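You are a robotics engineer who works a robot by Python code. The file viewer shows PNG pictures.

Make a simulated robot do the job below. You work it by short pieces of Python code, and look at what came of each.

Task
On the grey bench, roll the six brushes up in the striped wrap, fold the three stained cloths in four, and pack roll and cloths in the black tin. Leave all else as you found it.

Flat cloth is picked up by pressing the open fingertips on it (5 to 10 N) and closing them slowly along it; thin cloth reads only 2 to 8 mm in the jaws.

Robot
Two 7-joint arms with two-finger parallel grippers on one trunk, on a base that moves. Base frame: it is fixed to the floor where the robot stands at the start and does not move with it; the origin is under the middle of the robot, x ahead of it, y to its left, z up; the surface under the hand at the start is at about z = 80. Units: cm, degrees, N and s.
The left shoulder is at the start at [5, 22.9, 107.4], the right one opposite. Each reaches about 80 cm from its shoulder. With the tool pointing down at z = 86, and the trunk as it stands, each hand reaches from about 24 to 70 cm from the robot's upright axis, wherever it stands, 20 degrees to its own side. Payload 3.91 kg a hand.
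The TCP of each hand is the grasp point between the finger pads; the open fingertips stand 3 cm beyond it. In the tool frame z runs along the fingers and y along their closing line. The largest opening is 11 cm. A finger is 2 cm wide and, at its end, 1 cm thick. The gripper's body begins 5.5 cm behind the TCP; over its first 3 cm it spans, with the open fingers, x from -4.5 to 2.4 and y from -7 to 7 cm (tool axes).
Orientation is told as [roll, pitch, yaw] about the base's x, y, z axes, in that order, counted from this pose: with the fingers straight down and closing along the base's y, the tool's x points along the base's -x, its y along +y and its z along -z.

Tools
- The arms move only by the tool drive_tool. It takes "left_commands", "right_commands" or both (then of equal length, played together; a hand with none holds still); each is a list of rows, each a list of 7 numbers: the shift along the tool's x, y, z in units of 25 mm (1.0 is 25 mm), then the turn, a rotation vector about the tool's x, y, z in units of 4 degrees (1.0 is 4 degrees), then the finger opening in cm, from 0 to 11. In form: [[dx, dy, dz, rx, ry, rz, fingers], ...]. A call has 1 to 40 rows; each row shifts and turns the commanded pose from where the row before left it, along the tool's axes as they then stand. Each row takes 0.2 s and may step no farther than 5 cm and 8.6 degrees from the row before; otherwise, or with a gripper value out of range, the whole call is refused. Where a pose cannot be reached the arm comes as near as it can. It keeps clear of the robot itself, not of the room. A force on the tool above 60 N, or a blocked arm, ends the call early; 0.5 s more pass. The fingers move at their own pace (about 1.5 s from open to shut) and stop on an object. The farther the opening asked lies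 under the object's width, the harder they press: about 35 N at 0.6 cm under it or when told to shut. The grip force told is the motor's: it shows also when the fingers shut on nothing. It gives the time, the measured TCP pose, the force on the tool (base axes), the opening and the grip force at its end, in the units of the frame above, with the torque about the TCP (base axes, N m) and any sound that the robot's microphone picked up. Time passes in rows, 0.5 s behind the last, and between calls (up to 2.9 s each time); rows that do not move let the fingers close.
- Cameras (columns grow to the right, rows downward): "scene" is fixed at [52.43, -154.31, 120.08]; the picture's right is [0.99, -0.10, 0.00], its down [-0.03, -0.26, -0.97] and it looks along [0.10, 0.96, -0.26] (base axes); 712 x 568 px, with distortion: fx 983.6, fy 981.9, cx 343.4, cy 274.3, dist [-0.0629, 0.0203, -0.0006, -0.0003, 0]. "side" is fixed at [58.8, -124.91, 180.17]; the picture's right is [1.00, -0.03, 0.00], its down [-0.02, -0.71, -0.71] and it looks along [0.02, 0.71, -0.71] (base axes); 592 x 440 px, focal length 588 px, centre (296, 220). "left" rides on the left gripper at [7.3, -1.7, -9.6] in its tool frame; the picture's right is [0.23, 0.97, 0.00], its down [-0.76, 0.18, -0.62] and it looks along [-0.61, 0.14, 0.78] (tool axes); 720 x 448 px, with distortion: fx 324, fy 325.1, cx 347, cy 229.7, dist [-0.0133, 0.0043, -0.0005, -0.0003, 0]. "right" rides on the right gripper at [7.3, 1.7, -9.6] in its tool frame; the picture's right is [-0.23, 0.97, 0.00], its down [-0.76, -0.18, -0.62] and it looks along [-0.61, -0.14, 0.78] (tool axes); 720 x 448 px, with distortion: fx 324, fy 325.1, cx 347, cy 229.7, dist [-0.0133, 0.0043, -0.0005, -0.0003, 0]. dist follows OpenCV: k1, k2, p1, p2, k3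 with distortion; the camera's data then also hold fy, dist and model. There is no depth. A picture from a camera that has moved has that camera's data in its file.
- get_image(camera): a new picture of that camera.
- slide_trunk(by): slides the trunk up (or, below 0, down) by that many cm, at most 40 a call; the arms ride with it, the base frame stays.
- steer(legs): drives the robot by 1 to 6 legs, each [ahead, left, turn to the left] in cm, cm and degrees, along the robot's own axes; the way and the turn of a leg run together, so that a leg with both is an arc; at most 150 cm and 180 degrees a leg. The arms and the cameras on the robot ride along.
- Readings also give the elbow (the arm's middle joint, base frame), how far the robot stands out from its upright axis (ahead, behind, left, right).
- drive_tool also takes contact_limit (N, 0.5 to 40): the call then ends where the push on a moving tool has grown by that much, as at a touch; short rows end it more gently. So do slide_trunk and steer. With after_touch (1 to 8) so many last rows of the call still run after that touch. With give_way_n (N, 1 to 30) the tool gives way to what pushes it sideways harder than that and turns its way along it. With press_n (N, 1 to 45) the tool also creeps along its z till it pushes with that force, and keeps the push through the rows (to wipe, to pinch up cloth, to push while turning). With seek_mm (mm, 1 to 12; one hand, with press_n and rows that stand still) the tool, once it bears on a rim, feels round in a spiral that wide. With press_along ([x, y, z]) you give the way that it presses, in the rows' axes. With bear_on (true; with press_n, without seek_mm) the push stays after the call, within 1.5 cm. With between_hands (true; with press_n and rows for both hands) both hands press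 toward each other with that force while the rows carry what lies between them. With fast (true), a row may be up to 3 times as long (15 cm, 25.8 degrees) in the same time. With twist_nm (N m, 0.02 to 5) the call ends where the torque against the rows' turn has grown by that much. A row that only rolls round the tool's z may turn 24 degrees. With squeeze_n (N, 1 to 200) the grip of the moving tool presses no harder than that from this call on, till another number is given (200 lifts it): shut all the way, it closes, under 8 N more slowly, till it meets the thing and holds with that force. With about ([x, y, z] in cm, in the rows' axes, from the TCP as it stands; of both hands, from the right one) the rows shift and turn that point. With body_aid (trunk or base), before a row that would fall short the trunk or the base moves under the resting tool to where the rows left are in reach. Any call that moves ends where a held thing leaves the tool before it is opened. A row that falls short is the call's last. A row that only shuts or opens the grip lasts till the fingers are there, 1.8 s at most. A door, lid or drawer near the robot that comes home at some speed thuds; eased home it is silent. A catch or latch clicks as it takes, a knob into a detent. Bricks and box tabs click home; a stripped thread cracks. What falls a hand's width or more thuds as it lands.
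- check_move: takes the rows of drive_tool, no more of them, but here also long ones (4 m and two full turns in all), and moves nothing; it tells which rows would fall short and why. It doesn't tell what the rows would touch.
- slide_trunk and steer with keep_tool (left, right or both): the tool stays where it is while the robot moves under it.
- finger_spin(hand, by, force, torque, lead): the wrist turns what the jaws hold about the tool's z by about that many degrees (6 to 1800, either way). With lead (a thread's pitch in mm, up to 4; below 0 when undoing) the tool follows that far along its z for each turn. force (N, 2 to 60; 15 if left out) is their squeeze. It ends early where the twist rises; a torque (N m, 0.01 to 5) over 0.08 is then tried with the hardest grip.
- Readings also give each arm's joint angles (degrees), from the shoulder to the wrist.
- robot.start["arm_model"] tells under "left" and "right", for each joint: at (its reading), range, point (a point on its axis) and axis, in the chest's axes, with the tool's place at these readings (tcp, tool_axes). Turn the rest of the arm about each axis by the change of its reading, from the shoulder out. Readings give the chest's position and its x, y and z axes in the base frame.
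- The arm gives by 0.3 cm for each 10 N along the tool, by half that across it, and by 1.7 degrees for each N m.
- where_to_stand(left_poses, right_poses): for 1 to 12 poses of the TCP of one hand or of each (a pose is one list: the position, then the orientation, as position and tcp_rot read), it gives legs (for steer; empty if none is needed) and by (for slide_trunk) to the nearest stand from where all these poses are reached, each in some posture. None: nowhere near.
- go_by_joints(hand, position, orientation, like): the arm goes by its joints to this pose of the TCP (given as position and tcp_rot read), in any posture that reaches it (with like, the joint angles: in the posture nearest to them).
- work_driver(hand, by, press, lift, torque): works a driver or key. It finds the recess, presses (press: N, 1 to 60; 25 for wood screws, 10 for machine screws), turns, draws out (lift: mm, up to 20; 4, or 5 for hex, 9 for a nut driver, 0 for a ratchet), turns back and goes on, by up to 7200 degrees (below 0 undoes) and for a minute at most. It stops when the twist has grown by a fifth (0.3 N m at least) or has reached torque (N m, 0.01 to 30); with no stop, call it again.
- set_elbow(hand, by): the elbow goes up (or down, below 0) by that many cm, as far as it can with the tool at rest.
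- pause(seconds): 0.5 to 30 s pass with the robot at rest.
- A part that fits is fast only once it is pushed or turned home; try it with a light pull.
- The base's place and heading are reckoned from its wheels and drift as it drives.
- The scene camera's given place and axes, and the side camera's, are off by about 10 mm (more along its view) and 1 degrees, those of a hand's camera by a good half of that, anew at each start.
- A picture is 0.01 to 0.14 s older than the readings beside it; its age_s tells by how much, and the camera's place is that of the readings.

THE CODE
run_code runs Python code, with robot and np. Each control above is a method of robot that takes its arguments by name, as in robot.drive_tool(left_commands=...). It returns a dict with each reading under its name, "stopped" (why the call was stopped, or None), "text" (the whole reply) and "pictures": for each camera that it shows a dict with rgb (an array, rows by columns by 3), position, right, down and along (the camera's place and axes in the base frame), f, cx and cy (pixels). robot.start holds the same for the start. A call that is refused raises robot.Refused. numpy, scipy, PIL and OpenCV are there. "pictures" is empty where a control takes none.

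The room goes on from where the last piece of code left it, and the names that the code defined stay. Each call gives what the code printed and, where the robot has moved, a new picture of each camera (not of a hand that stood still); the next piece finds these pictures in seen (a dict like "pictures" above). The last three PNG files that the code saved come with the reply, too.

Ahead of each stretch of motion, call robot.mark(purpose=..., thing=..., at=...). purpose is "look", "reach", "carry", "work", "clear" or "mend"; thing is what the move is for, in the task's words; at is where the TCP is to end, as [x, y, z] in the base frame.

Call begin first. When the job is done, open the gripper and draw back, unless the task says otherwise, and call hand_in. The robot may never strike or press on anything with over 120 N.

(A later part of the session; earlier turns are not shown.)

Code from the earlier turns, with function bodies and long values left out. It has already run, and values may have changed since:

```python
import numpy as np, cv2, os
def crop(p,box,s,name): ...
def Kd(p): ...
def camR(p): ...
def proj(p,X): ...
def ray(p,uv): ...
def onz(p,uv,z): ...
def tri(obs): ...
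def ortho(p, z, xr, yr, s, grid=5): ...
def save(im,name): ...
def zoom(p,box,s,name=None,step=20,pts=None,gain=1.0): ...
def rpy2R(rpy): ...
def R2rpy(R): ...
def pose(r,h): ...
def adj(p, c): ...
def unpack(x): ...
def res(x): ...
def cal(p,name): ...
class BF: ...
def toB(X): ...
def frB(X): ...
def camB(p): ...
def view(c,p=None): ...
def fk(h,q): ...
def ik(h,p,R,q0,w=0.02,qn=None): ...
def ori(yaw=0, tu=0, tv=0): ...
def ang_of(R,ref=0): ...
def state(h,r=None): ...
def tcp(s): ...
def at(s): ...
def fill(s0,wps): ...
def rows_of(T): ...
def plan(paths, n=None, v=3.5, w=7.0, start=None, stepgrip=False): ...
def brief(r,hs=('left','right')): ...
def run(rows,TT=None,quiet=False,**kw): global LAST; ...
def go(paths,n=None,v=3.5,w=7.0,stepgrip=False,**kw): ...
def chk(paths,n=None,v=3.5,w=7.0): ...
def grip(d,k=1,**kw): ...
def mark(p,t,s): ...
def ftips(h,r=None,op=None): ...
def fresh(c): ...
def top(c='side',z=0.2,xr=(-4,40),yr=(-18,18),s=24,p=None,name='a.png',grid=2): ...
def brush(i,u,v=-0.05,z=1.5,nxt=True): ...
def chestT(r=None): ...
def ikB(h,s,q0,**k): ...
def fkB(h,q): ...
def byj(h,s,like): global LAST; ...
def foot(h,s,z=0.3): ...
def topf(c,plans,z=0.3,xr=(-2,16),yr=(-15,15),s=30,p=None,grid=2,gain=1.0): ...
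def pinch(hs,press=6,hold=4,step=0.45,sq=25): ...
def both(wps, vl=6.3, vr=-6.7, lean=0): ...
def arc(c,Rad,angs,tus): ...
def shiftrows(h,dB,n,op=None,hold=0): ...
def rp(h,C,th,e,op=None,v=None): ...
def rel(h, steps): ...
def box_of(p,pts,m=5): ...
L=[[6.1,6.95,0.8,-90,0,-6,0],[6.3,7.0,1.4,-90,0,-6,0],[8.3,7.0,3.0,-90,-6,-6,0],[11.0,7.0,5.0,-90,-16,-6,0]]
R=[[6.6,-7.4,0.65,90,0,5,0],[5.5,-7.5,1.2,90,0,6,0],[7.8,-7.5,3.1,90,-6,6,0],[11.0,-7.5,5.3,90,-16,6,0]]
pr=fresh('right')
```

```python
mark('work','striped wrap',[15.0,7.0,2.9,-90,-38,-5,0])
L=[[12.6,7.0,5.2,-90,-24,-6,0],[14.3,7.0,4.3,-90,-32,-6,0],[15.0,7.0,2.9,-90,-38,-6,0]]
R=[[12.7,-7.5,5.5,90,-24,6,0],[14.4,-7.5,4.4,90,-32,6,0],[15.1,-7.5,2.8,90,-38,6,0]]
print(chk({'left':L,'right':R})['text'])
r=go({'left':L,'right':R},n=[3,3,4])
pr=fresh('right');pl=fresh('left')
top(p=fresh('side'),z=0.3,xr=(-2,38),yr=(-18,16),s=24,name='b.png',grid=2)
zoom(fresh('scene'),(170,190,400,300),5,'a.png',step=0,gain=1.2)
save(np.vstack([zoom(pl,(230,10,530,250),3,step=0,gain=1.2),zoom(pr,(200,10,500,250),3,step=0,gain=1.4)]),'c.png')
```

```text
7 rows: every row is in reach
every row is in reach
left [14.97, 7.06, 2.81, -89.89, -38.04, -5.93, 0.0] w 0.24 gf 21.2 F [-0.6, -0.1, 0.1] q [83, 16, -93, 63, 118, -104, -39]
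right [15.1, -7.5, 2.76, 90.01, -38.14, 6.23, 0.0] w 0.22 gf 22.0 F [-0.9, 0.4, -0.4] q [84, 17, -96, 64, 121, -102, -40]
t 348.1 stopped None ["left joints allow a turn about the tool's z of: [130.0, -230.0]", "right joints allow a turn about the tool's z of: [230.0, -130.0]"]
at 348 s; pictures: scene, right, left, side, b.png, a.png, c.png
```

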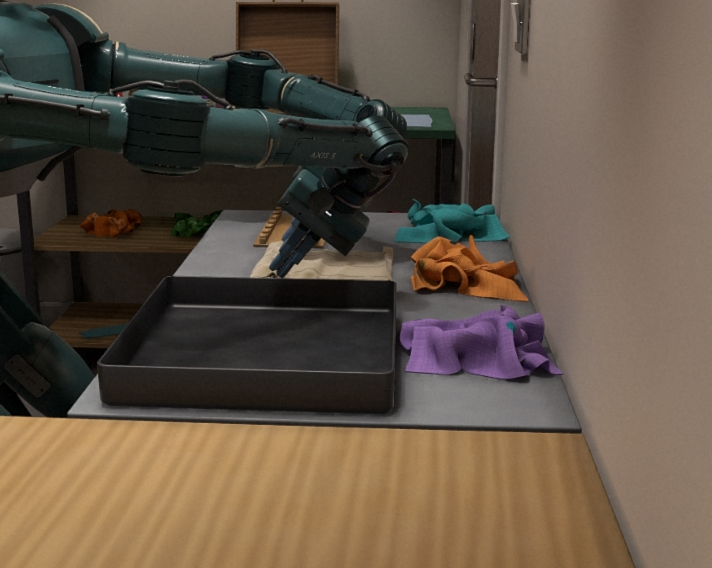

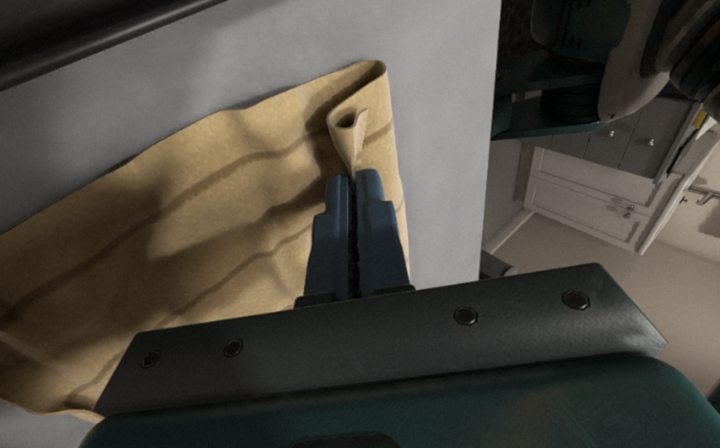

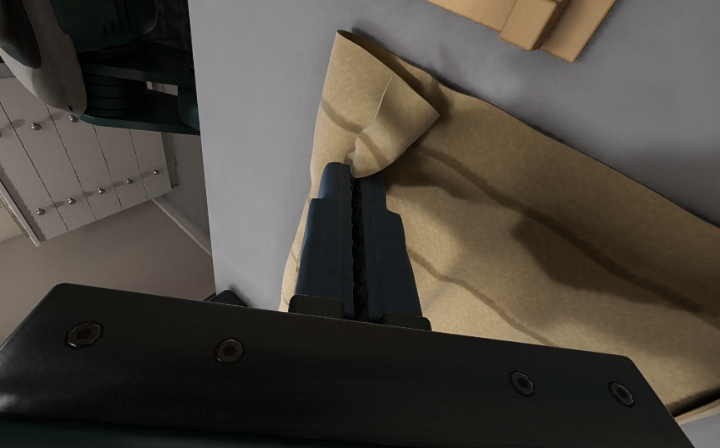

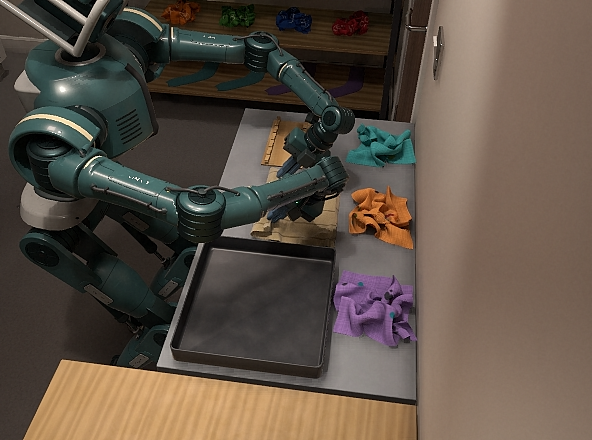

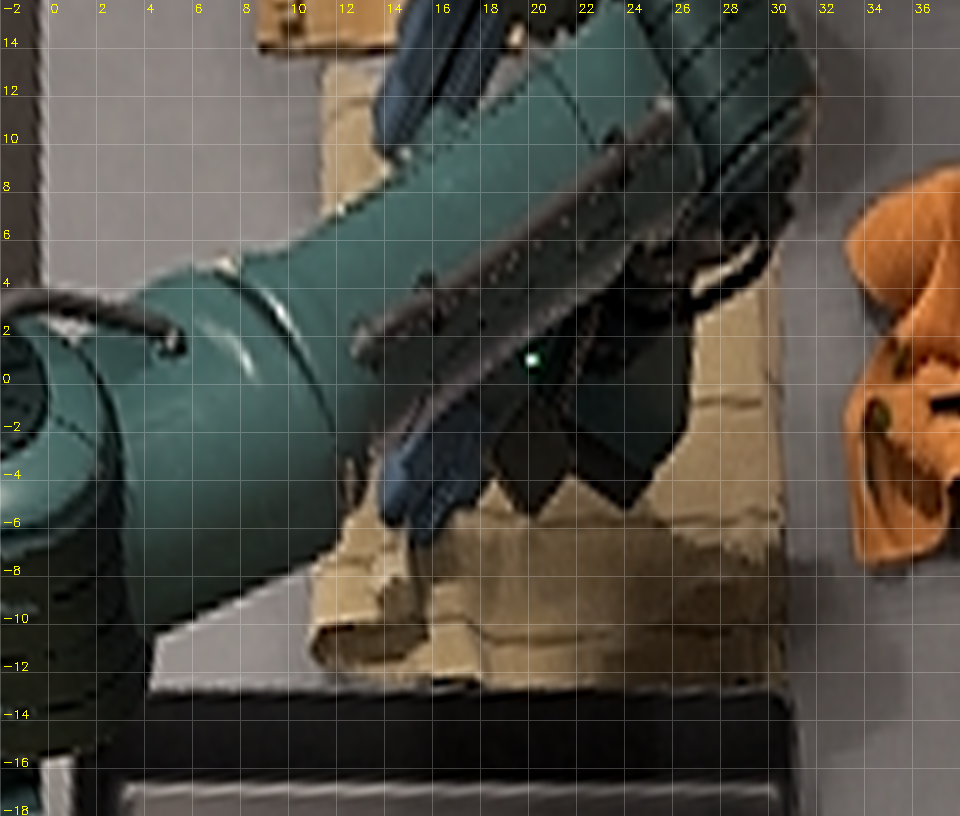

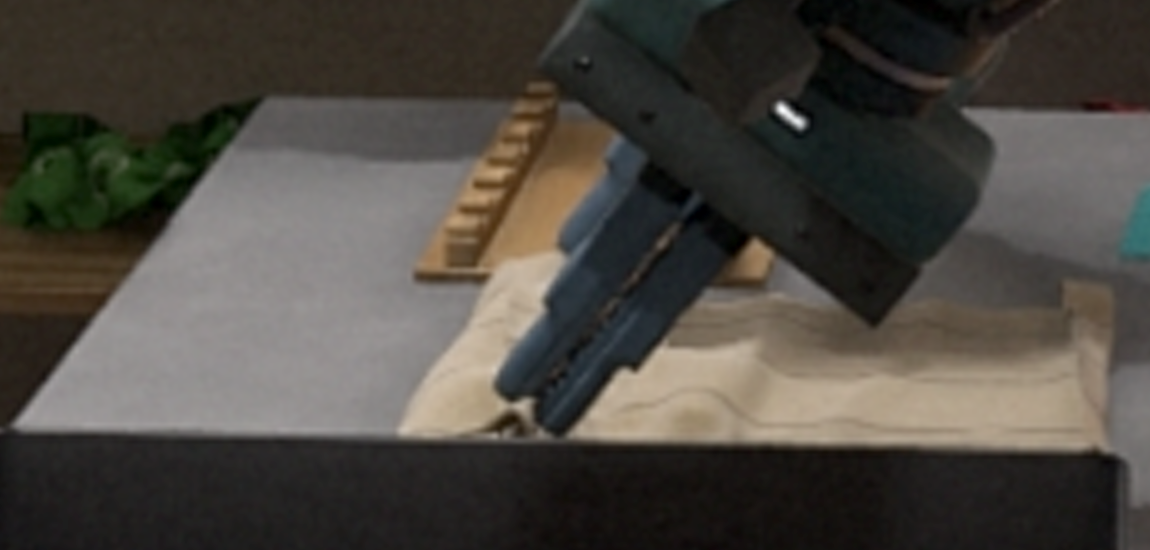

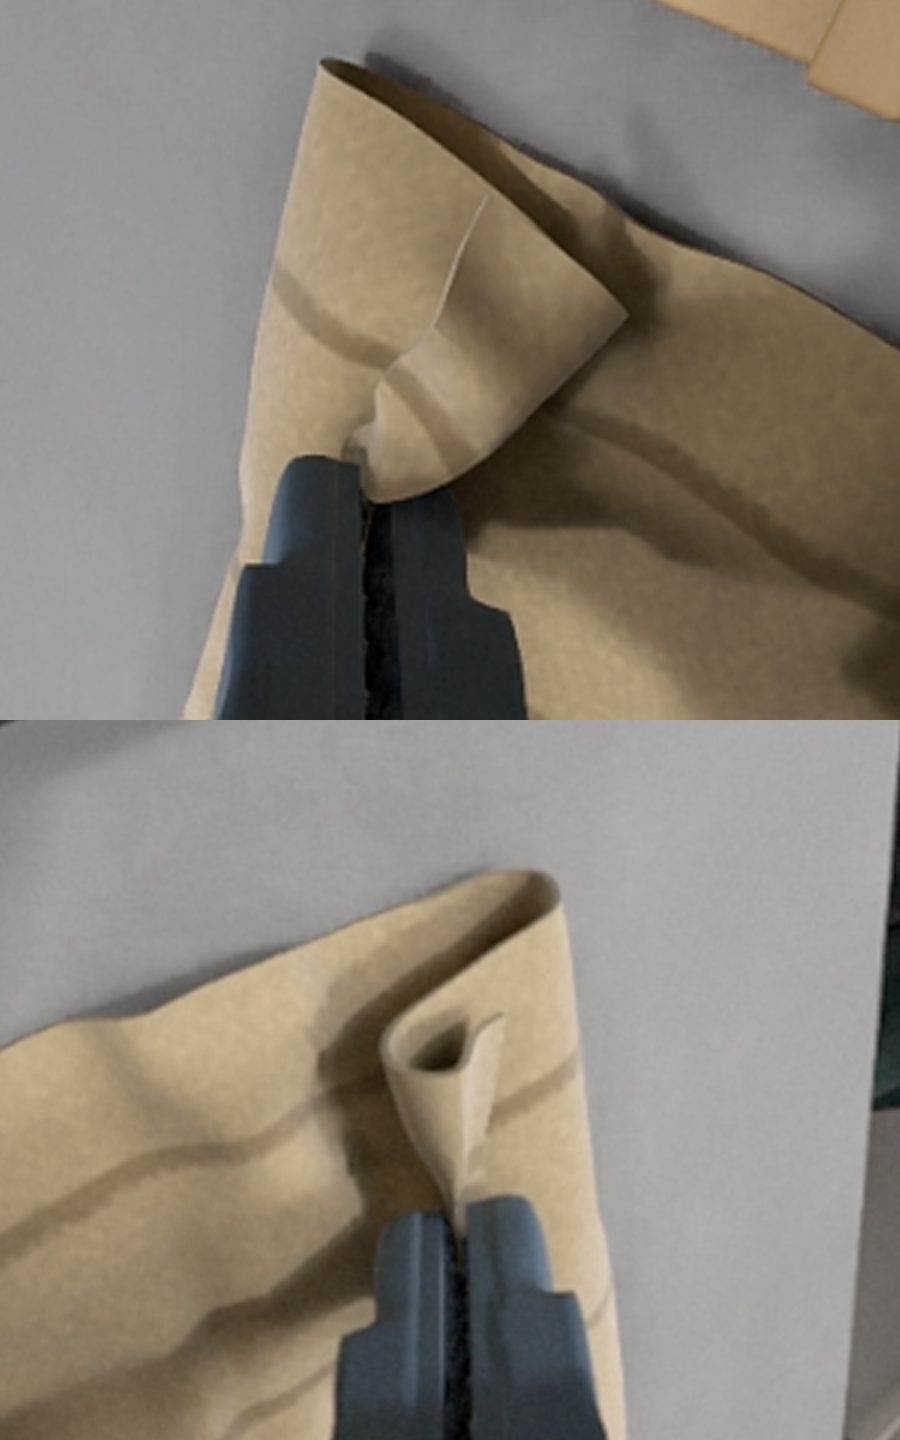

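```python
mark('clear','striped wrap',[18,7.0,4.5,-90,-30,-5,3])
L=[[15.1,7.0,2.9,-90,-38,-6,1.6],[15.4,7.0,3.0,-90,-38,-6,3.0],[18.2,7.0,4.6,-90,-30,-5,3.0]]
R=[[15.2,-7.5,2.8,90,-38,6,1.6],[15.5,-7.5,2.9,90,-38,6,3.0],[18.3,-7.5,4.5,90,-30,5,3.0]]
L+=[[25,7.2,4.6,-90,-6,-2,2.6],[28.2,7.3,2.6,-90,0,0,2.6]]
R+=[[25,-7.8,4.6,90,-6,2,2.6],[28.2,-8,2.6,90,0,0,2.6]]
r=go({'left':L,'right':R},n=[2,3,4,4,3])
pr=fresh('right');pl=fresh('left')
top(p=fresh('side'),z=0.3,xr=(-2,38),yr=(-18,16),s=24,name='b.png',grid=2)
zoom(fresh('scene'),(200,200,430,310),5,'a.png',step=0,gain=1.2)
save(np.hstack([topf('left',[[28.5,7.3,0.4,-90,0,0,2.6]],z=0.4,xr=(10,34),yr=(-2,14),s=28,p=pl,gain=1.2),topf('right',[[28.5,-8,0.4,90,0,0,2.6]],z=0.4,xr=(10,34),yr=(-15,1),s=28,p=pr,gain=1.4)]),'c.png')
```

```text
left [28.16, 7.27, 2.67, -90.05, -0.2, 0.2, 2.6] w 2.73 gf 0.1 F [-0.7, -0.0, 0.1] q [91, 14, -99, 64, 95, -83, -41]
right [28.14, -8.05, 2.67, 89.95, -0.0, -0.1, 2.6] w 2.67 gf 0.1 F [0.2, 0.3, -0.1] q [93, 15, -102, 65, 97, -81, -41]
t 351.9 stopped None ["left joints allow a turn about the tool's z of: [130.0, -210.0]", "right joints allow a turn about the tool's z of: [210.0, -130.0]"]
at 352 s; pictures: scene, right, left, side, b.png, a.png, c.png
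```

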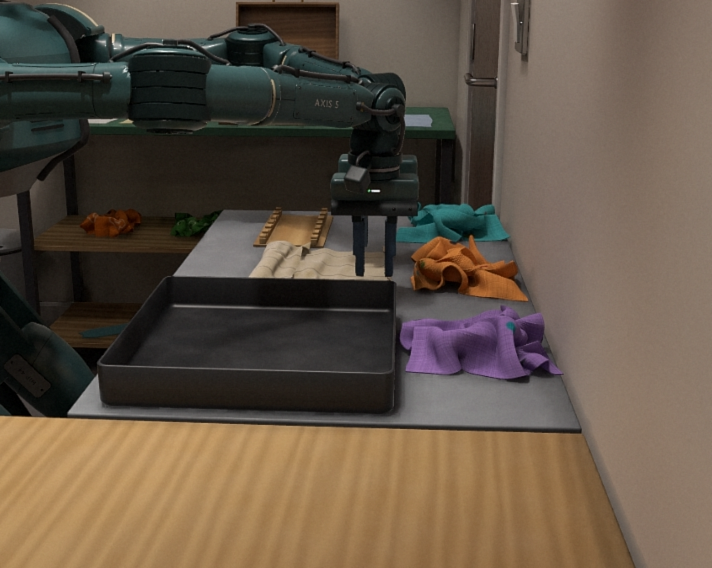

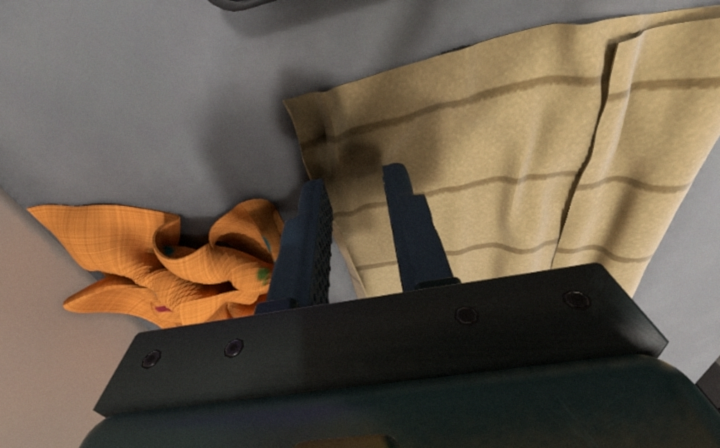

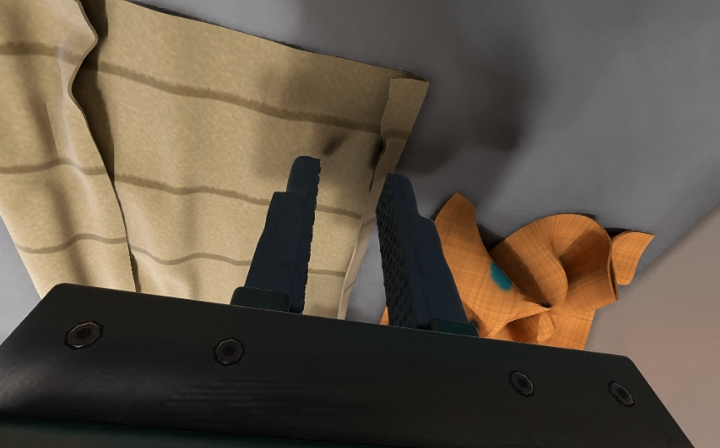

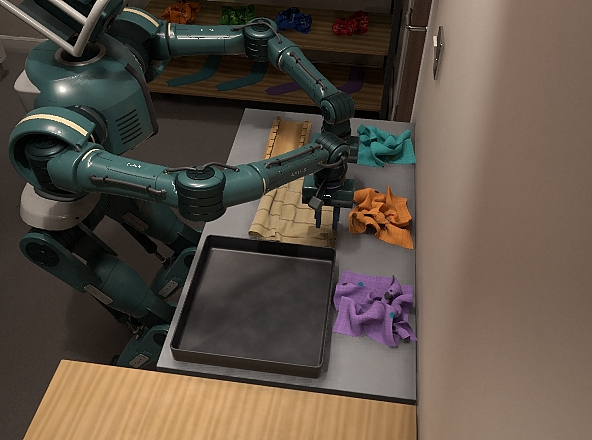

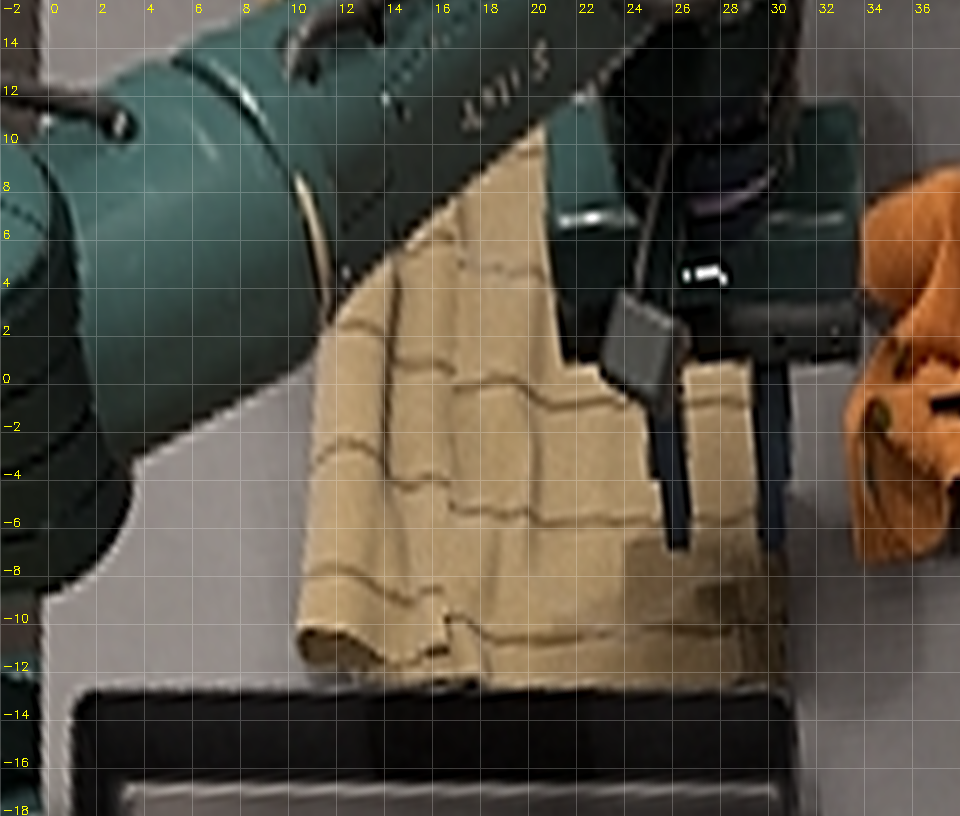

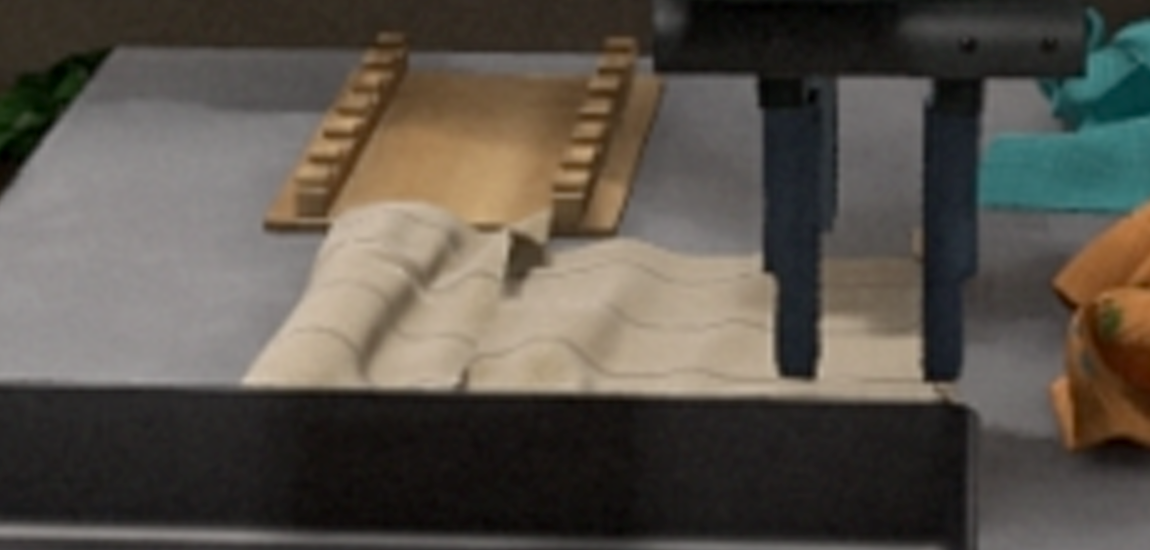

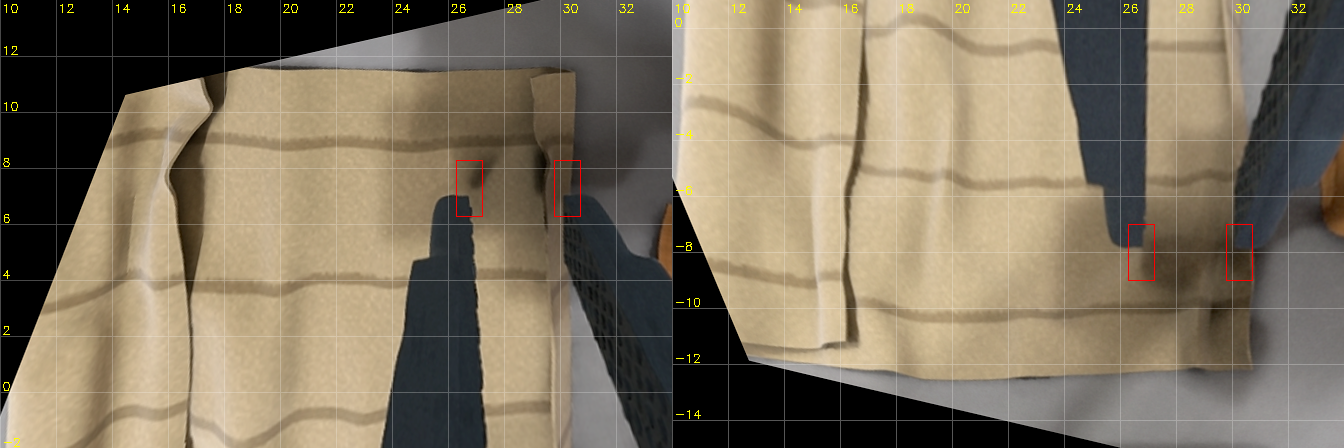

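```python
mark('reach','striped wrap',[28.5,7.3,0.5,-90,0,0,2.6])
r=go({'left':[[28.45,7.3,0.7,-90,0,0,2.6]],'right':[[28.5,-8,0.55,90,0,0,2.6]]},n=[4])
r=pinch(['left','right'],press=5.5)
pr=fresh('right');pl=fresh('left')
top(p=fresh('side'),z=0.3,xr=(-2,38),yr=(-18,16),s=24,name='b.png',grid=2)
save(np.hstack([topf('left',[],z=0.4,xr=(10,34),yr=(-2,14),s=28,p=pl,gain=1.2),topf('right',[],z=0.4,xr=(10,34),yr=(-15,1),s=28,p=pr,gain=1.4)]),'c.png')
W=arc((15.3,0.4),[12.9,12.7,12.7,12.7],[12,42,78,108],[-2,-6,0,10])+arc((15.2,2.4),[10.7,10.6],[138,162],[22,31])+[(4.9,2.4,35)]
print(np.round(W,1))
print(chk(both([w+(0,) for w in W],7.3,-8))['text'])
```

```text
left [28.51, 7.33, 0.67, -89.95, 0.1, -0.1, 2.6] w 2.73 gf 0.0 F [-0.7, -0.1, 0.2] q [89, 14, -99, 62, 94, -81, -41]
right [28.56, -7.95, 0.53, 89.95, -0.1, 0.0, 2.6] w 2.57 gf 0.0 F [0.4, 0.3, 0.0] q [90, 14, -102, 63, 96, -80, -42]
t 353.6 stopped None ["left joints allow a turn about the tool's z of: [130.0, -210.0]", "right joints allow a turn about the tool's z of: [210.0, -130.0]"]
left [28.55, 7.31, 0.38, -89.85, 0.3, -0.3, 0.0] w 0.27 gf 21.5 F [-1.7, 0.9, 6.8] q [89, 14, -99, 62, 93, -81, -41]
right [28.58, -7.95, 0.11, 89.95, 0.3, -0.3, 0.0] w 0.24 gf 21.3 F [0.4, 0.1, 4.3] q [90, 14, -102, 63, 95, -79, -42]
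t 357.3 stopped None ["left joints allow a turn about the tool's z of: [130.0, -210.0]", "right joints allow a turn about the tool's z of: [210.0, -130.0]"]
[[27.9  3.1 -2. ]
 [24.7  8.9 -6. ]
 [17.9 12.8  0. ]
 [11.4 12.5 10. ]
 [ 7.2  9.6 22. ]
 [ 5.1  5.7 31. ]
 [ 4.9  2.4 35. ]]
16 rows: every row is in reach
every row is in reach
at 357 s; pictures: scene, right, left, side, b.png, c.png
```

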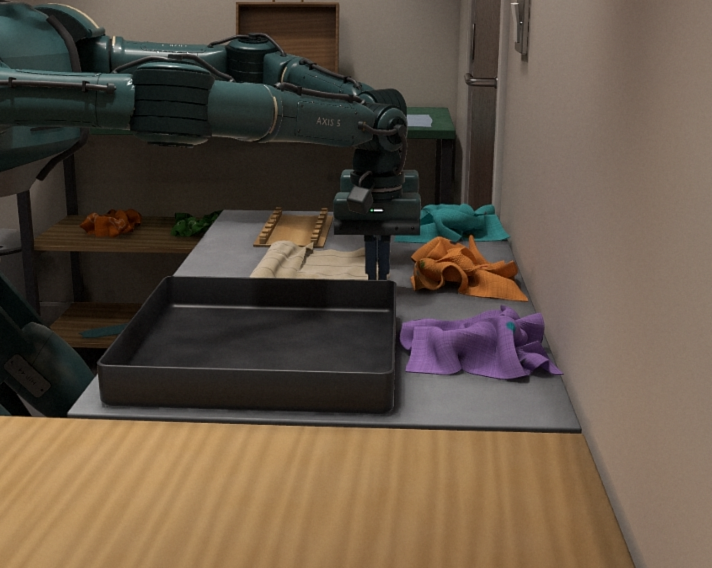

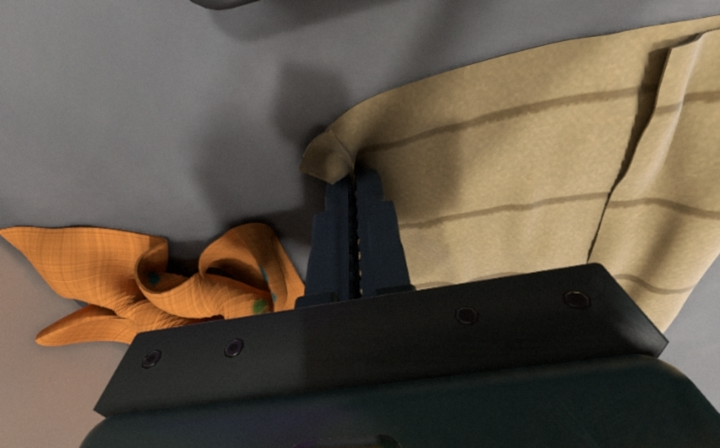

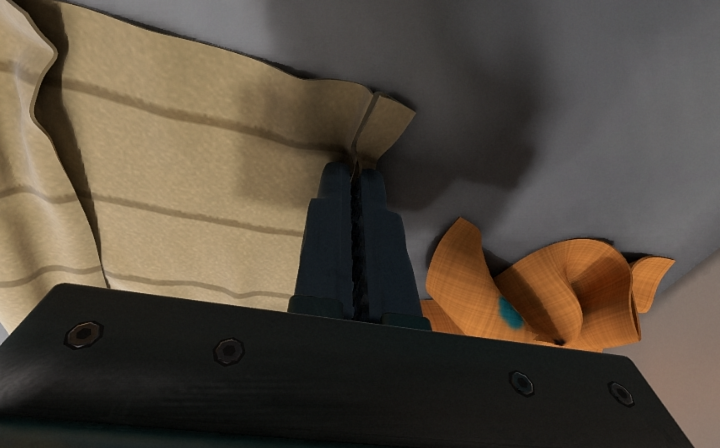

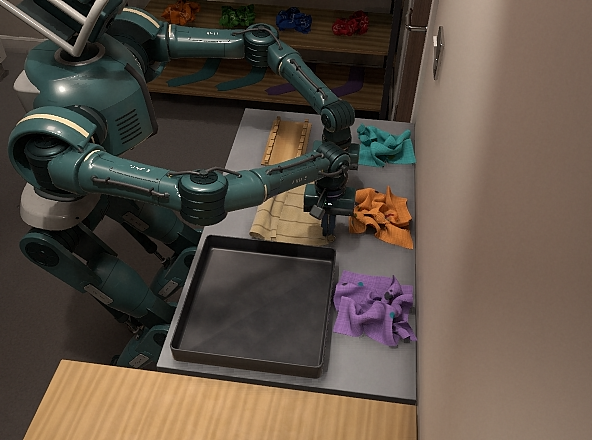

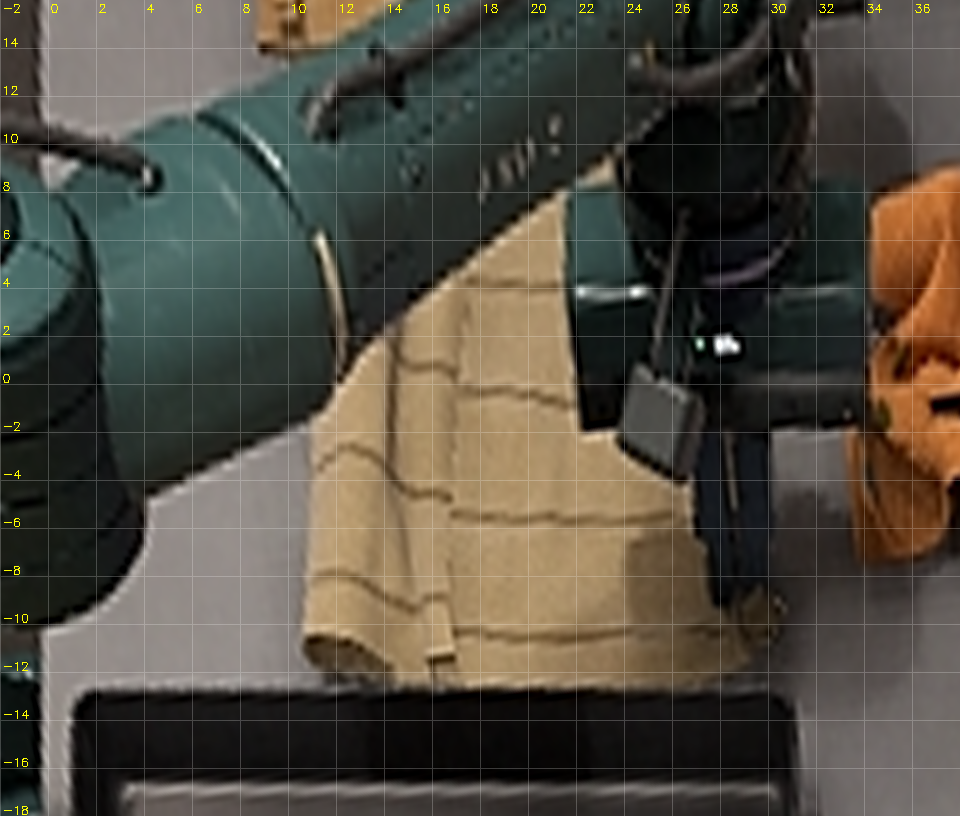

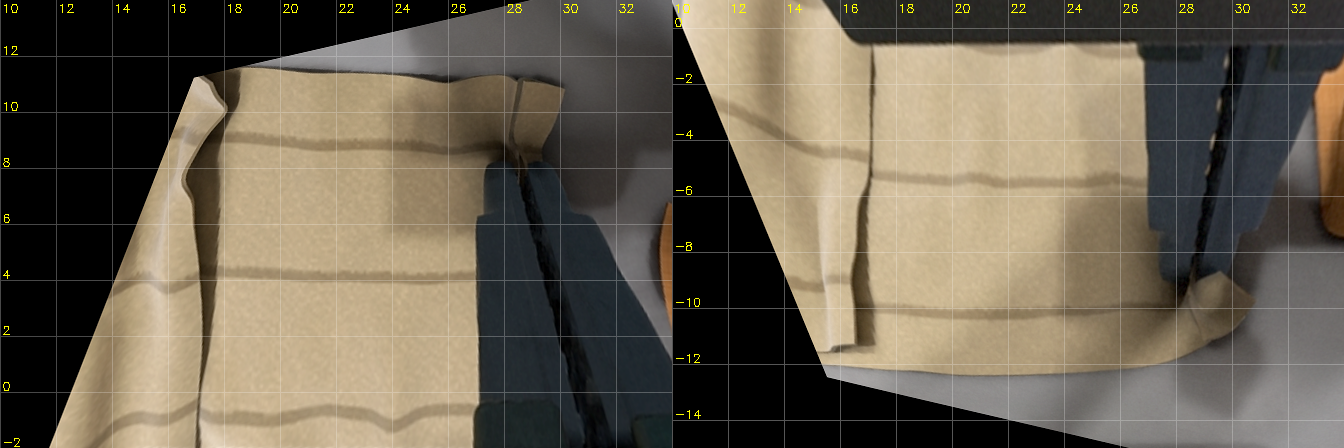

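```python
W=arc((14.6,0.4),[13.8,13.6,13.5,13.5],[12,42,78,108],[-2,-6,0,10])+arc((14.4,2.4),[11.4,11.3],[138,162],[22,31])+[(3.6,2.4,35)]
print(np.round(W,1))
P=both([w+(0,) for w in W],7.3,-8)
c=chk(P)['text']; print(c)
assert 'every row is in reach' in c
mark('work','striped wrap',[3.6,7.3,2.4,-90,35,0,0])
r=go(P,n=[3,4,4,4,4,3,3])
pr=fresh('right');pl=fresh('left')
top(p=fresh('side'),z=0.3,xr=(-4,30),yr=(-18,16),s=24,name='b.png',grid=2)
zoom(fresh('scene'),(130,190,360,300),5,'a.png',step=0,gain=1.2)
```

```text
[[28.1  3.3 -2. ]
 [24.7  9.5 -6. ]
 [17.4 13.6  0. ]
 [10.4 13.2 10. ]
 [ 5.9 10.  22. ]
 [ 3.7  5.9 31. ]
 [ 3.6  2.4 35. ]]
17 rows: left hand would fall short: row 14 (row 14: joint 4 at its end (1 is at the shoulder); short by 0.6 cm and 1.0 degrees; the last pose is in reach with the trunk moved by 5.0 cm; with body_aid the robot looks for a place from which the rows are in reach)
right hand would fall short: row 14, 15 (row 14: joint 4 at its end (1 is at the shoulder); short by 1.7 cm and 3.0 degrees; the last pose is in reach with the trunk moved by 5.0 cm; with body_aid the robot looks for a place from which the rows are in reach)
left hand would fall short: row 14 (row 14: joint 4 at its end (1 is at the shoulder); short by 0.6 cm and 1.0 degrees; the last pose is in reach with the trunk moved by 5.0 cm; with body_aid the robot looks for a place from which the rows are in reach)
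right hand would fall short: row 14, 15 (row 14: joint 4 at its end (1 is at the shoulder); short by 1.7 cm and 3.0 degrees; the last pose is in reach with the trunk moved by 5.0 cm; with body_aid the robot looks for a place from which the rows are in reach)
Traceback (most recent call last):
  File "code100", line 5, in <module>
    assert 'every row is in reach' in c
           ^^^^^^^^^^^^^^^^^^^^^^^^^^^^
AssertionError
at 357 s; pictures: scene, side
```

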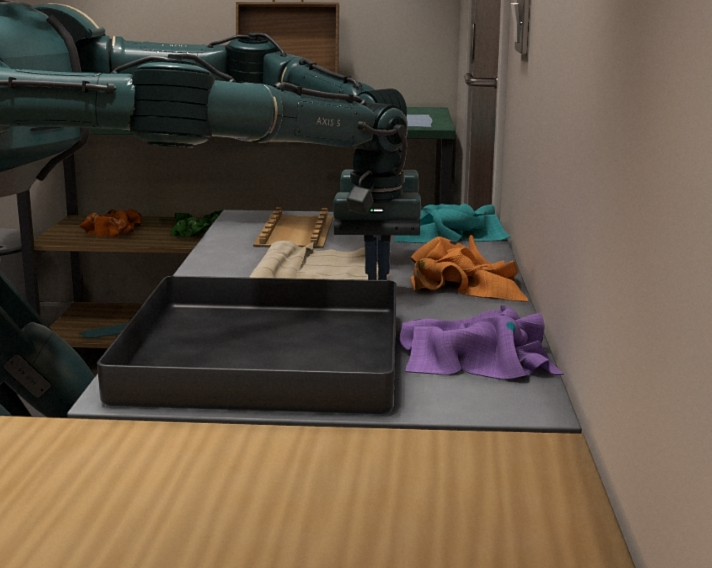

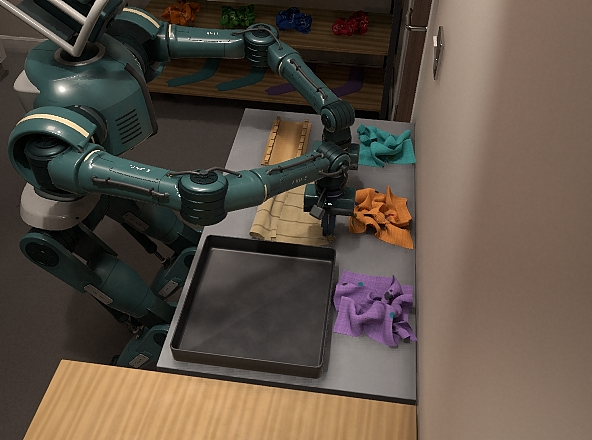

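```python
W=arc((17.0,0.4),[13.9,13.6,13.5,13.5],[7,40,78,108],[0,-3,0,8])+arc((16.8,2.4),[11.4,11.3],[138,162],[19,28])+[(6.0,2.4,33)]
print(np.round(W,1))
P=both([w+(0,) for w in W],7.3,-8)
c=chk(both([w+(0,) for w in W]+[(5.7,2.5,33,3),(3.6,4.2,22,3)],7.3,-8))['text']; print(c)
assert 'every row is in reach' in c
mark('work','striped wrap',[6.0,7.3,2.4,-90,33,0,0])
r=go(P,n=[4,4,4,4,4,3,3])
pr=fresh('right');pl=fresh('left')
top(p=fresh('side'),z=0.3,xr=(-4,30),yr=(-18,16),s=24,name='b.png',grid=2)
zoom(fresh('scene'),(130,190,360,300),5,'a.png',step=0,gain=1.2)
```

```text
[[30.8  2.1  0. ]
 [27.4  9.1 -3. ]
 [19.8 13.6  0. ]
 [12.8 13.2  8. ]
 [ 8.3 10.  19. ]
 [ 6.1  5.9 28. ]
 [ 6.   2.4 33. ]]
21 rows: every row is in reach
every row is in reach
left [5.94, 7.32, 2.1, -90.12, 32.8, 0.28, 0.0] w 0.27 gf 21.5 F [-0.4, 0.2, 0.3] q [95, 23, -113, 140, 48, -91, 33]
right [5.98, -8.04, 2.14, 89.8, 32.7, 0.23, 0.0] w 0.24 gf 21.2 F [0.3, 0.2, -0.3] q [98, 24, -116, 142, 48, -88, 34]
t 362.9 stopped None ["left joints allow a turn about the tool's z of: [230.0, -170.0]", "right joints allow a turn about the tool's z of: [170.0, -230.0]"]
at 363 s; pictures: scene, right, left, side, b.png, a.png
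```

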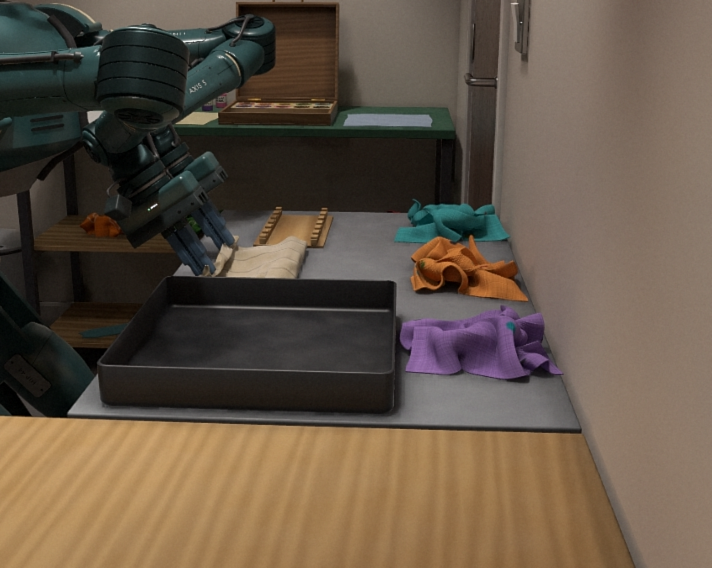

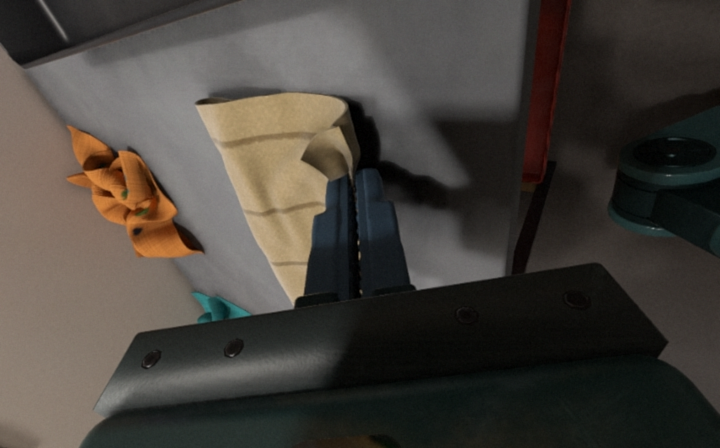

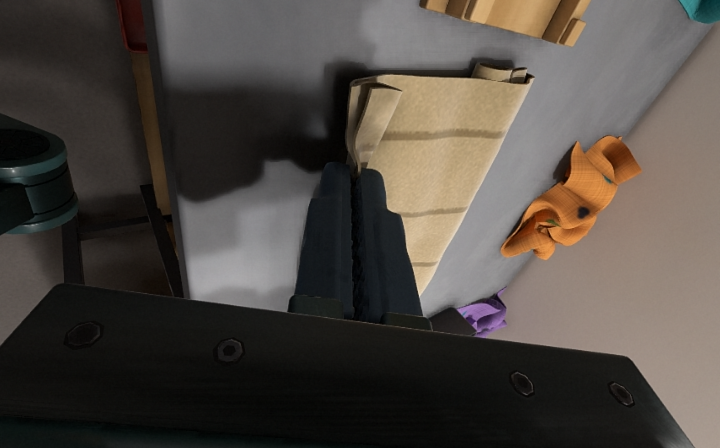

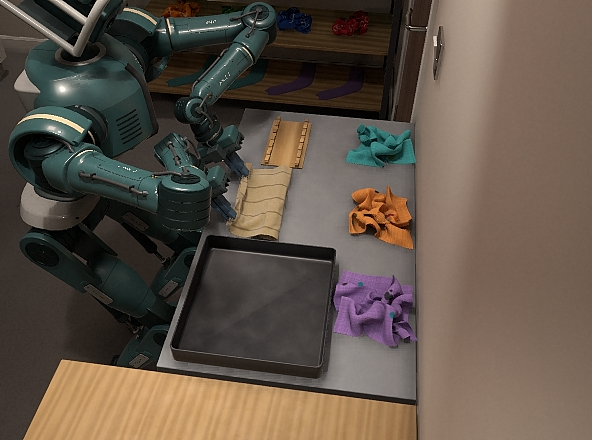

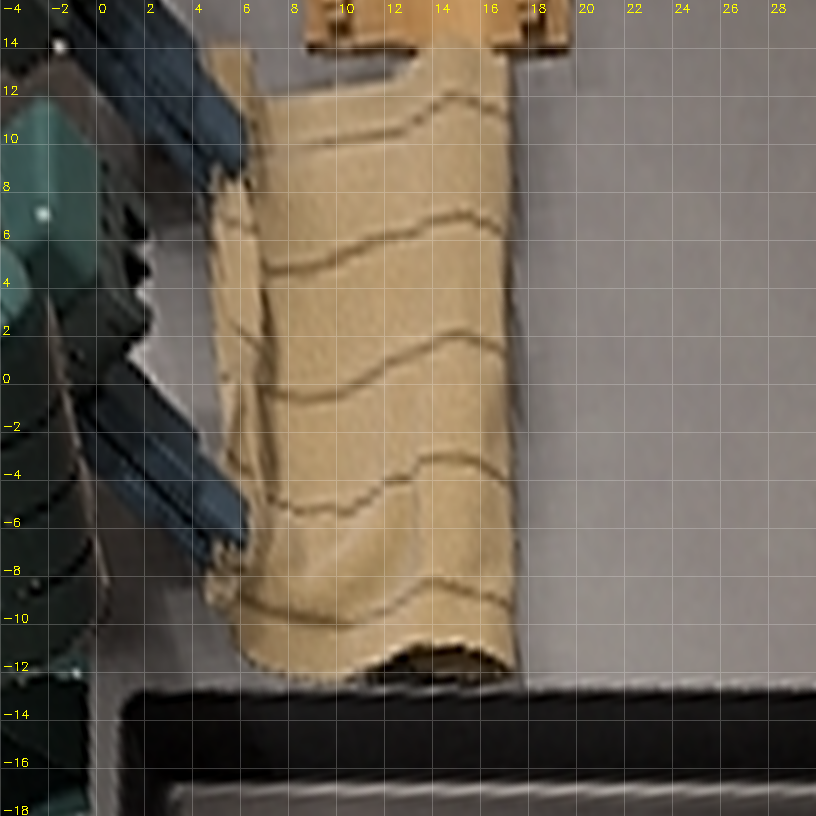

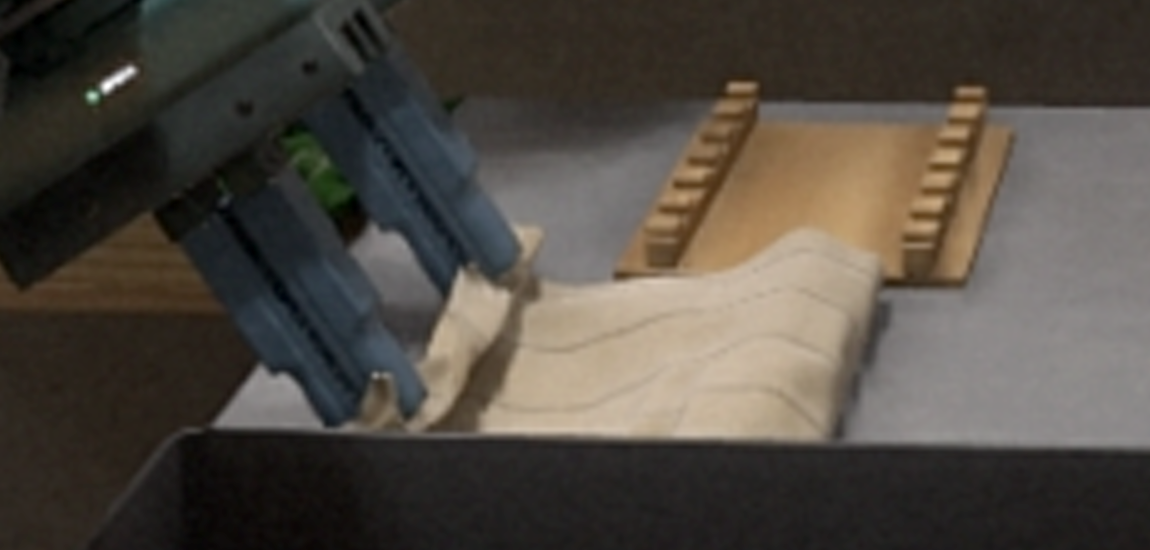

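```python
mark('clear','striped wrap',[3.8,7.3,4.2,-90,22,0,3])
L=[[5.5,7.3,2.2,-90,33,0,1.6],[5.2,7.3,2.4,-90,33,0,3.0],[3.4,7.5,4.2,-90,22,0,3.0]]
R=[[5.5,-8,2.2,90,33,0,1.6],[5.2,-8,2.4,90,33,0,3.0],[3.4,-8,4.2,90,22,0,3.0]]
L+=[[5,12,7,-90,10,-3,3.0],[9,18.5,7.5,-90,0,-8,2.6]]
R+=[[7,-6,6.5,90,12,0,4.6],[14.9,0,4.2,90,3,0,6.0]]
c=chk({'left':L,'right':R})['text']; print(c)
assert 'every row is in reach' in c
r=go({'left':L,'right':R},n=[2,3,3,3,5])
pr=fresh('right');pl=fresh('left')
top(p=fresh('side'),z=0.3,xr=(-4,30),yr=(-18,16),s=24,name='b.png',grid=2)
zoom(fresh('scene'),(130,190,360,300),5,'a.png',step=0,gain=1.2)
save(topf('right',[[14.9,0,0.3,90,3,0,6.0]],z=1.2,xr=(0,24),yr=(-10,10),s=36,p=pr,gain=1.4),'c.png')
```

```text
12 rows: every row is in reach
every row is in reach
left [9.04, 18.58, 7.52, -89.83, 0.12, -8.3, 2.6] w 2.67 gf 0.1 F [-0.5, -0.5, 0.1] q [100, 58, -98, 124, 98, -80, -25]
right [14.81, 0.02, 4.2, 90.17, 2.8, -0.39, 6.0] w 5.97 gf 0.0 F [0.2, 0.1, -0.3] q [96, 15, -100, 97, 92, -81, -9]
t 366.6 stopped None ["left joints allow a turn about the tool's z of: [140.0, -200.0]", "right joints allow a turn about the tool's z of: [180.0, -160.0]"]
at 367 s; pictures: scene, right, left, side, b.png, a.png, c.png
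```

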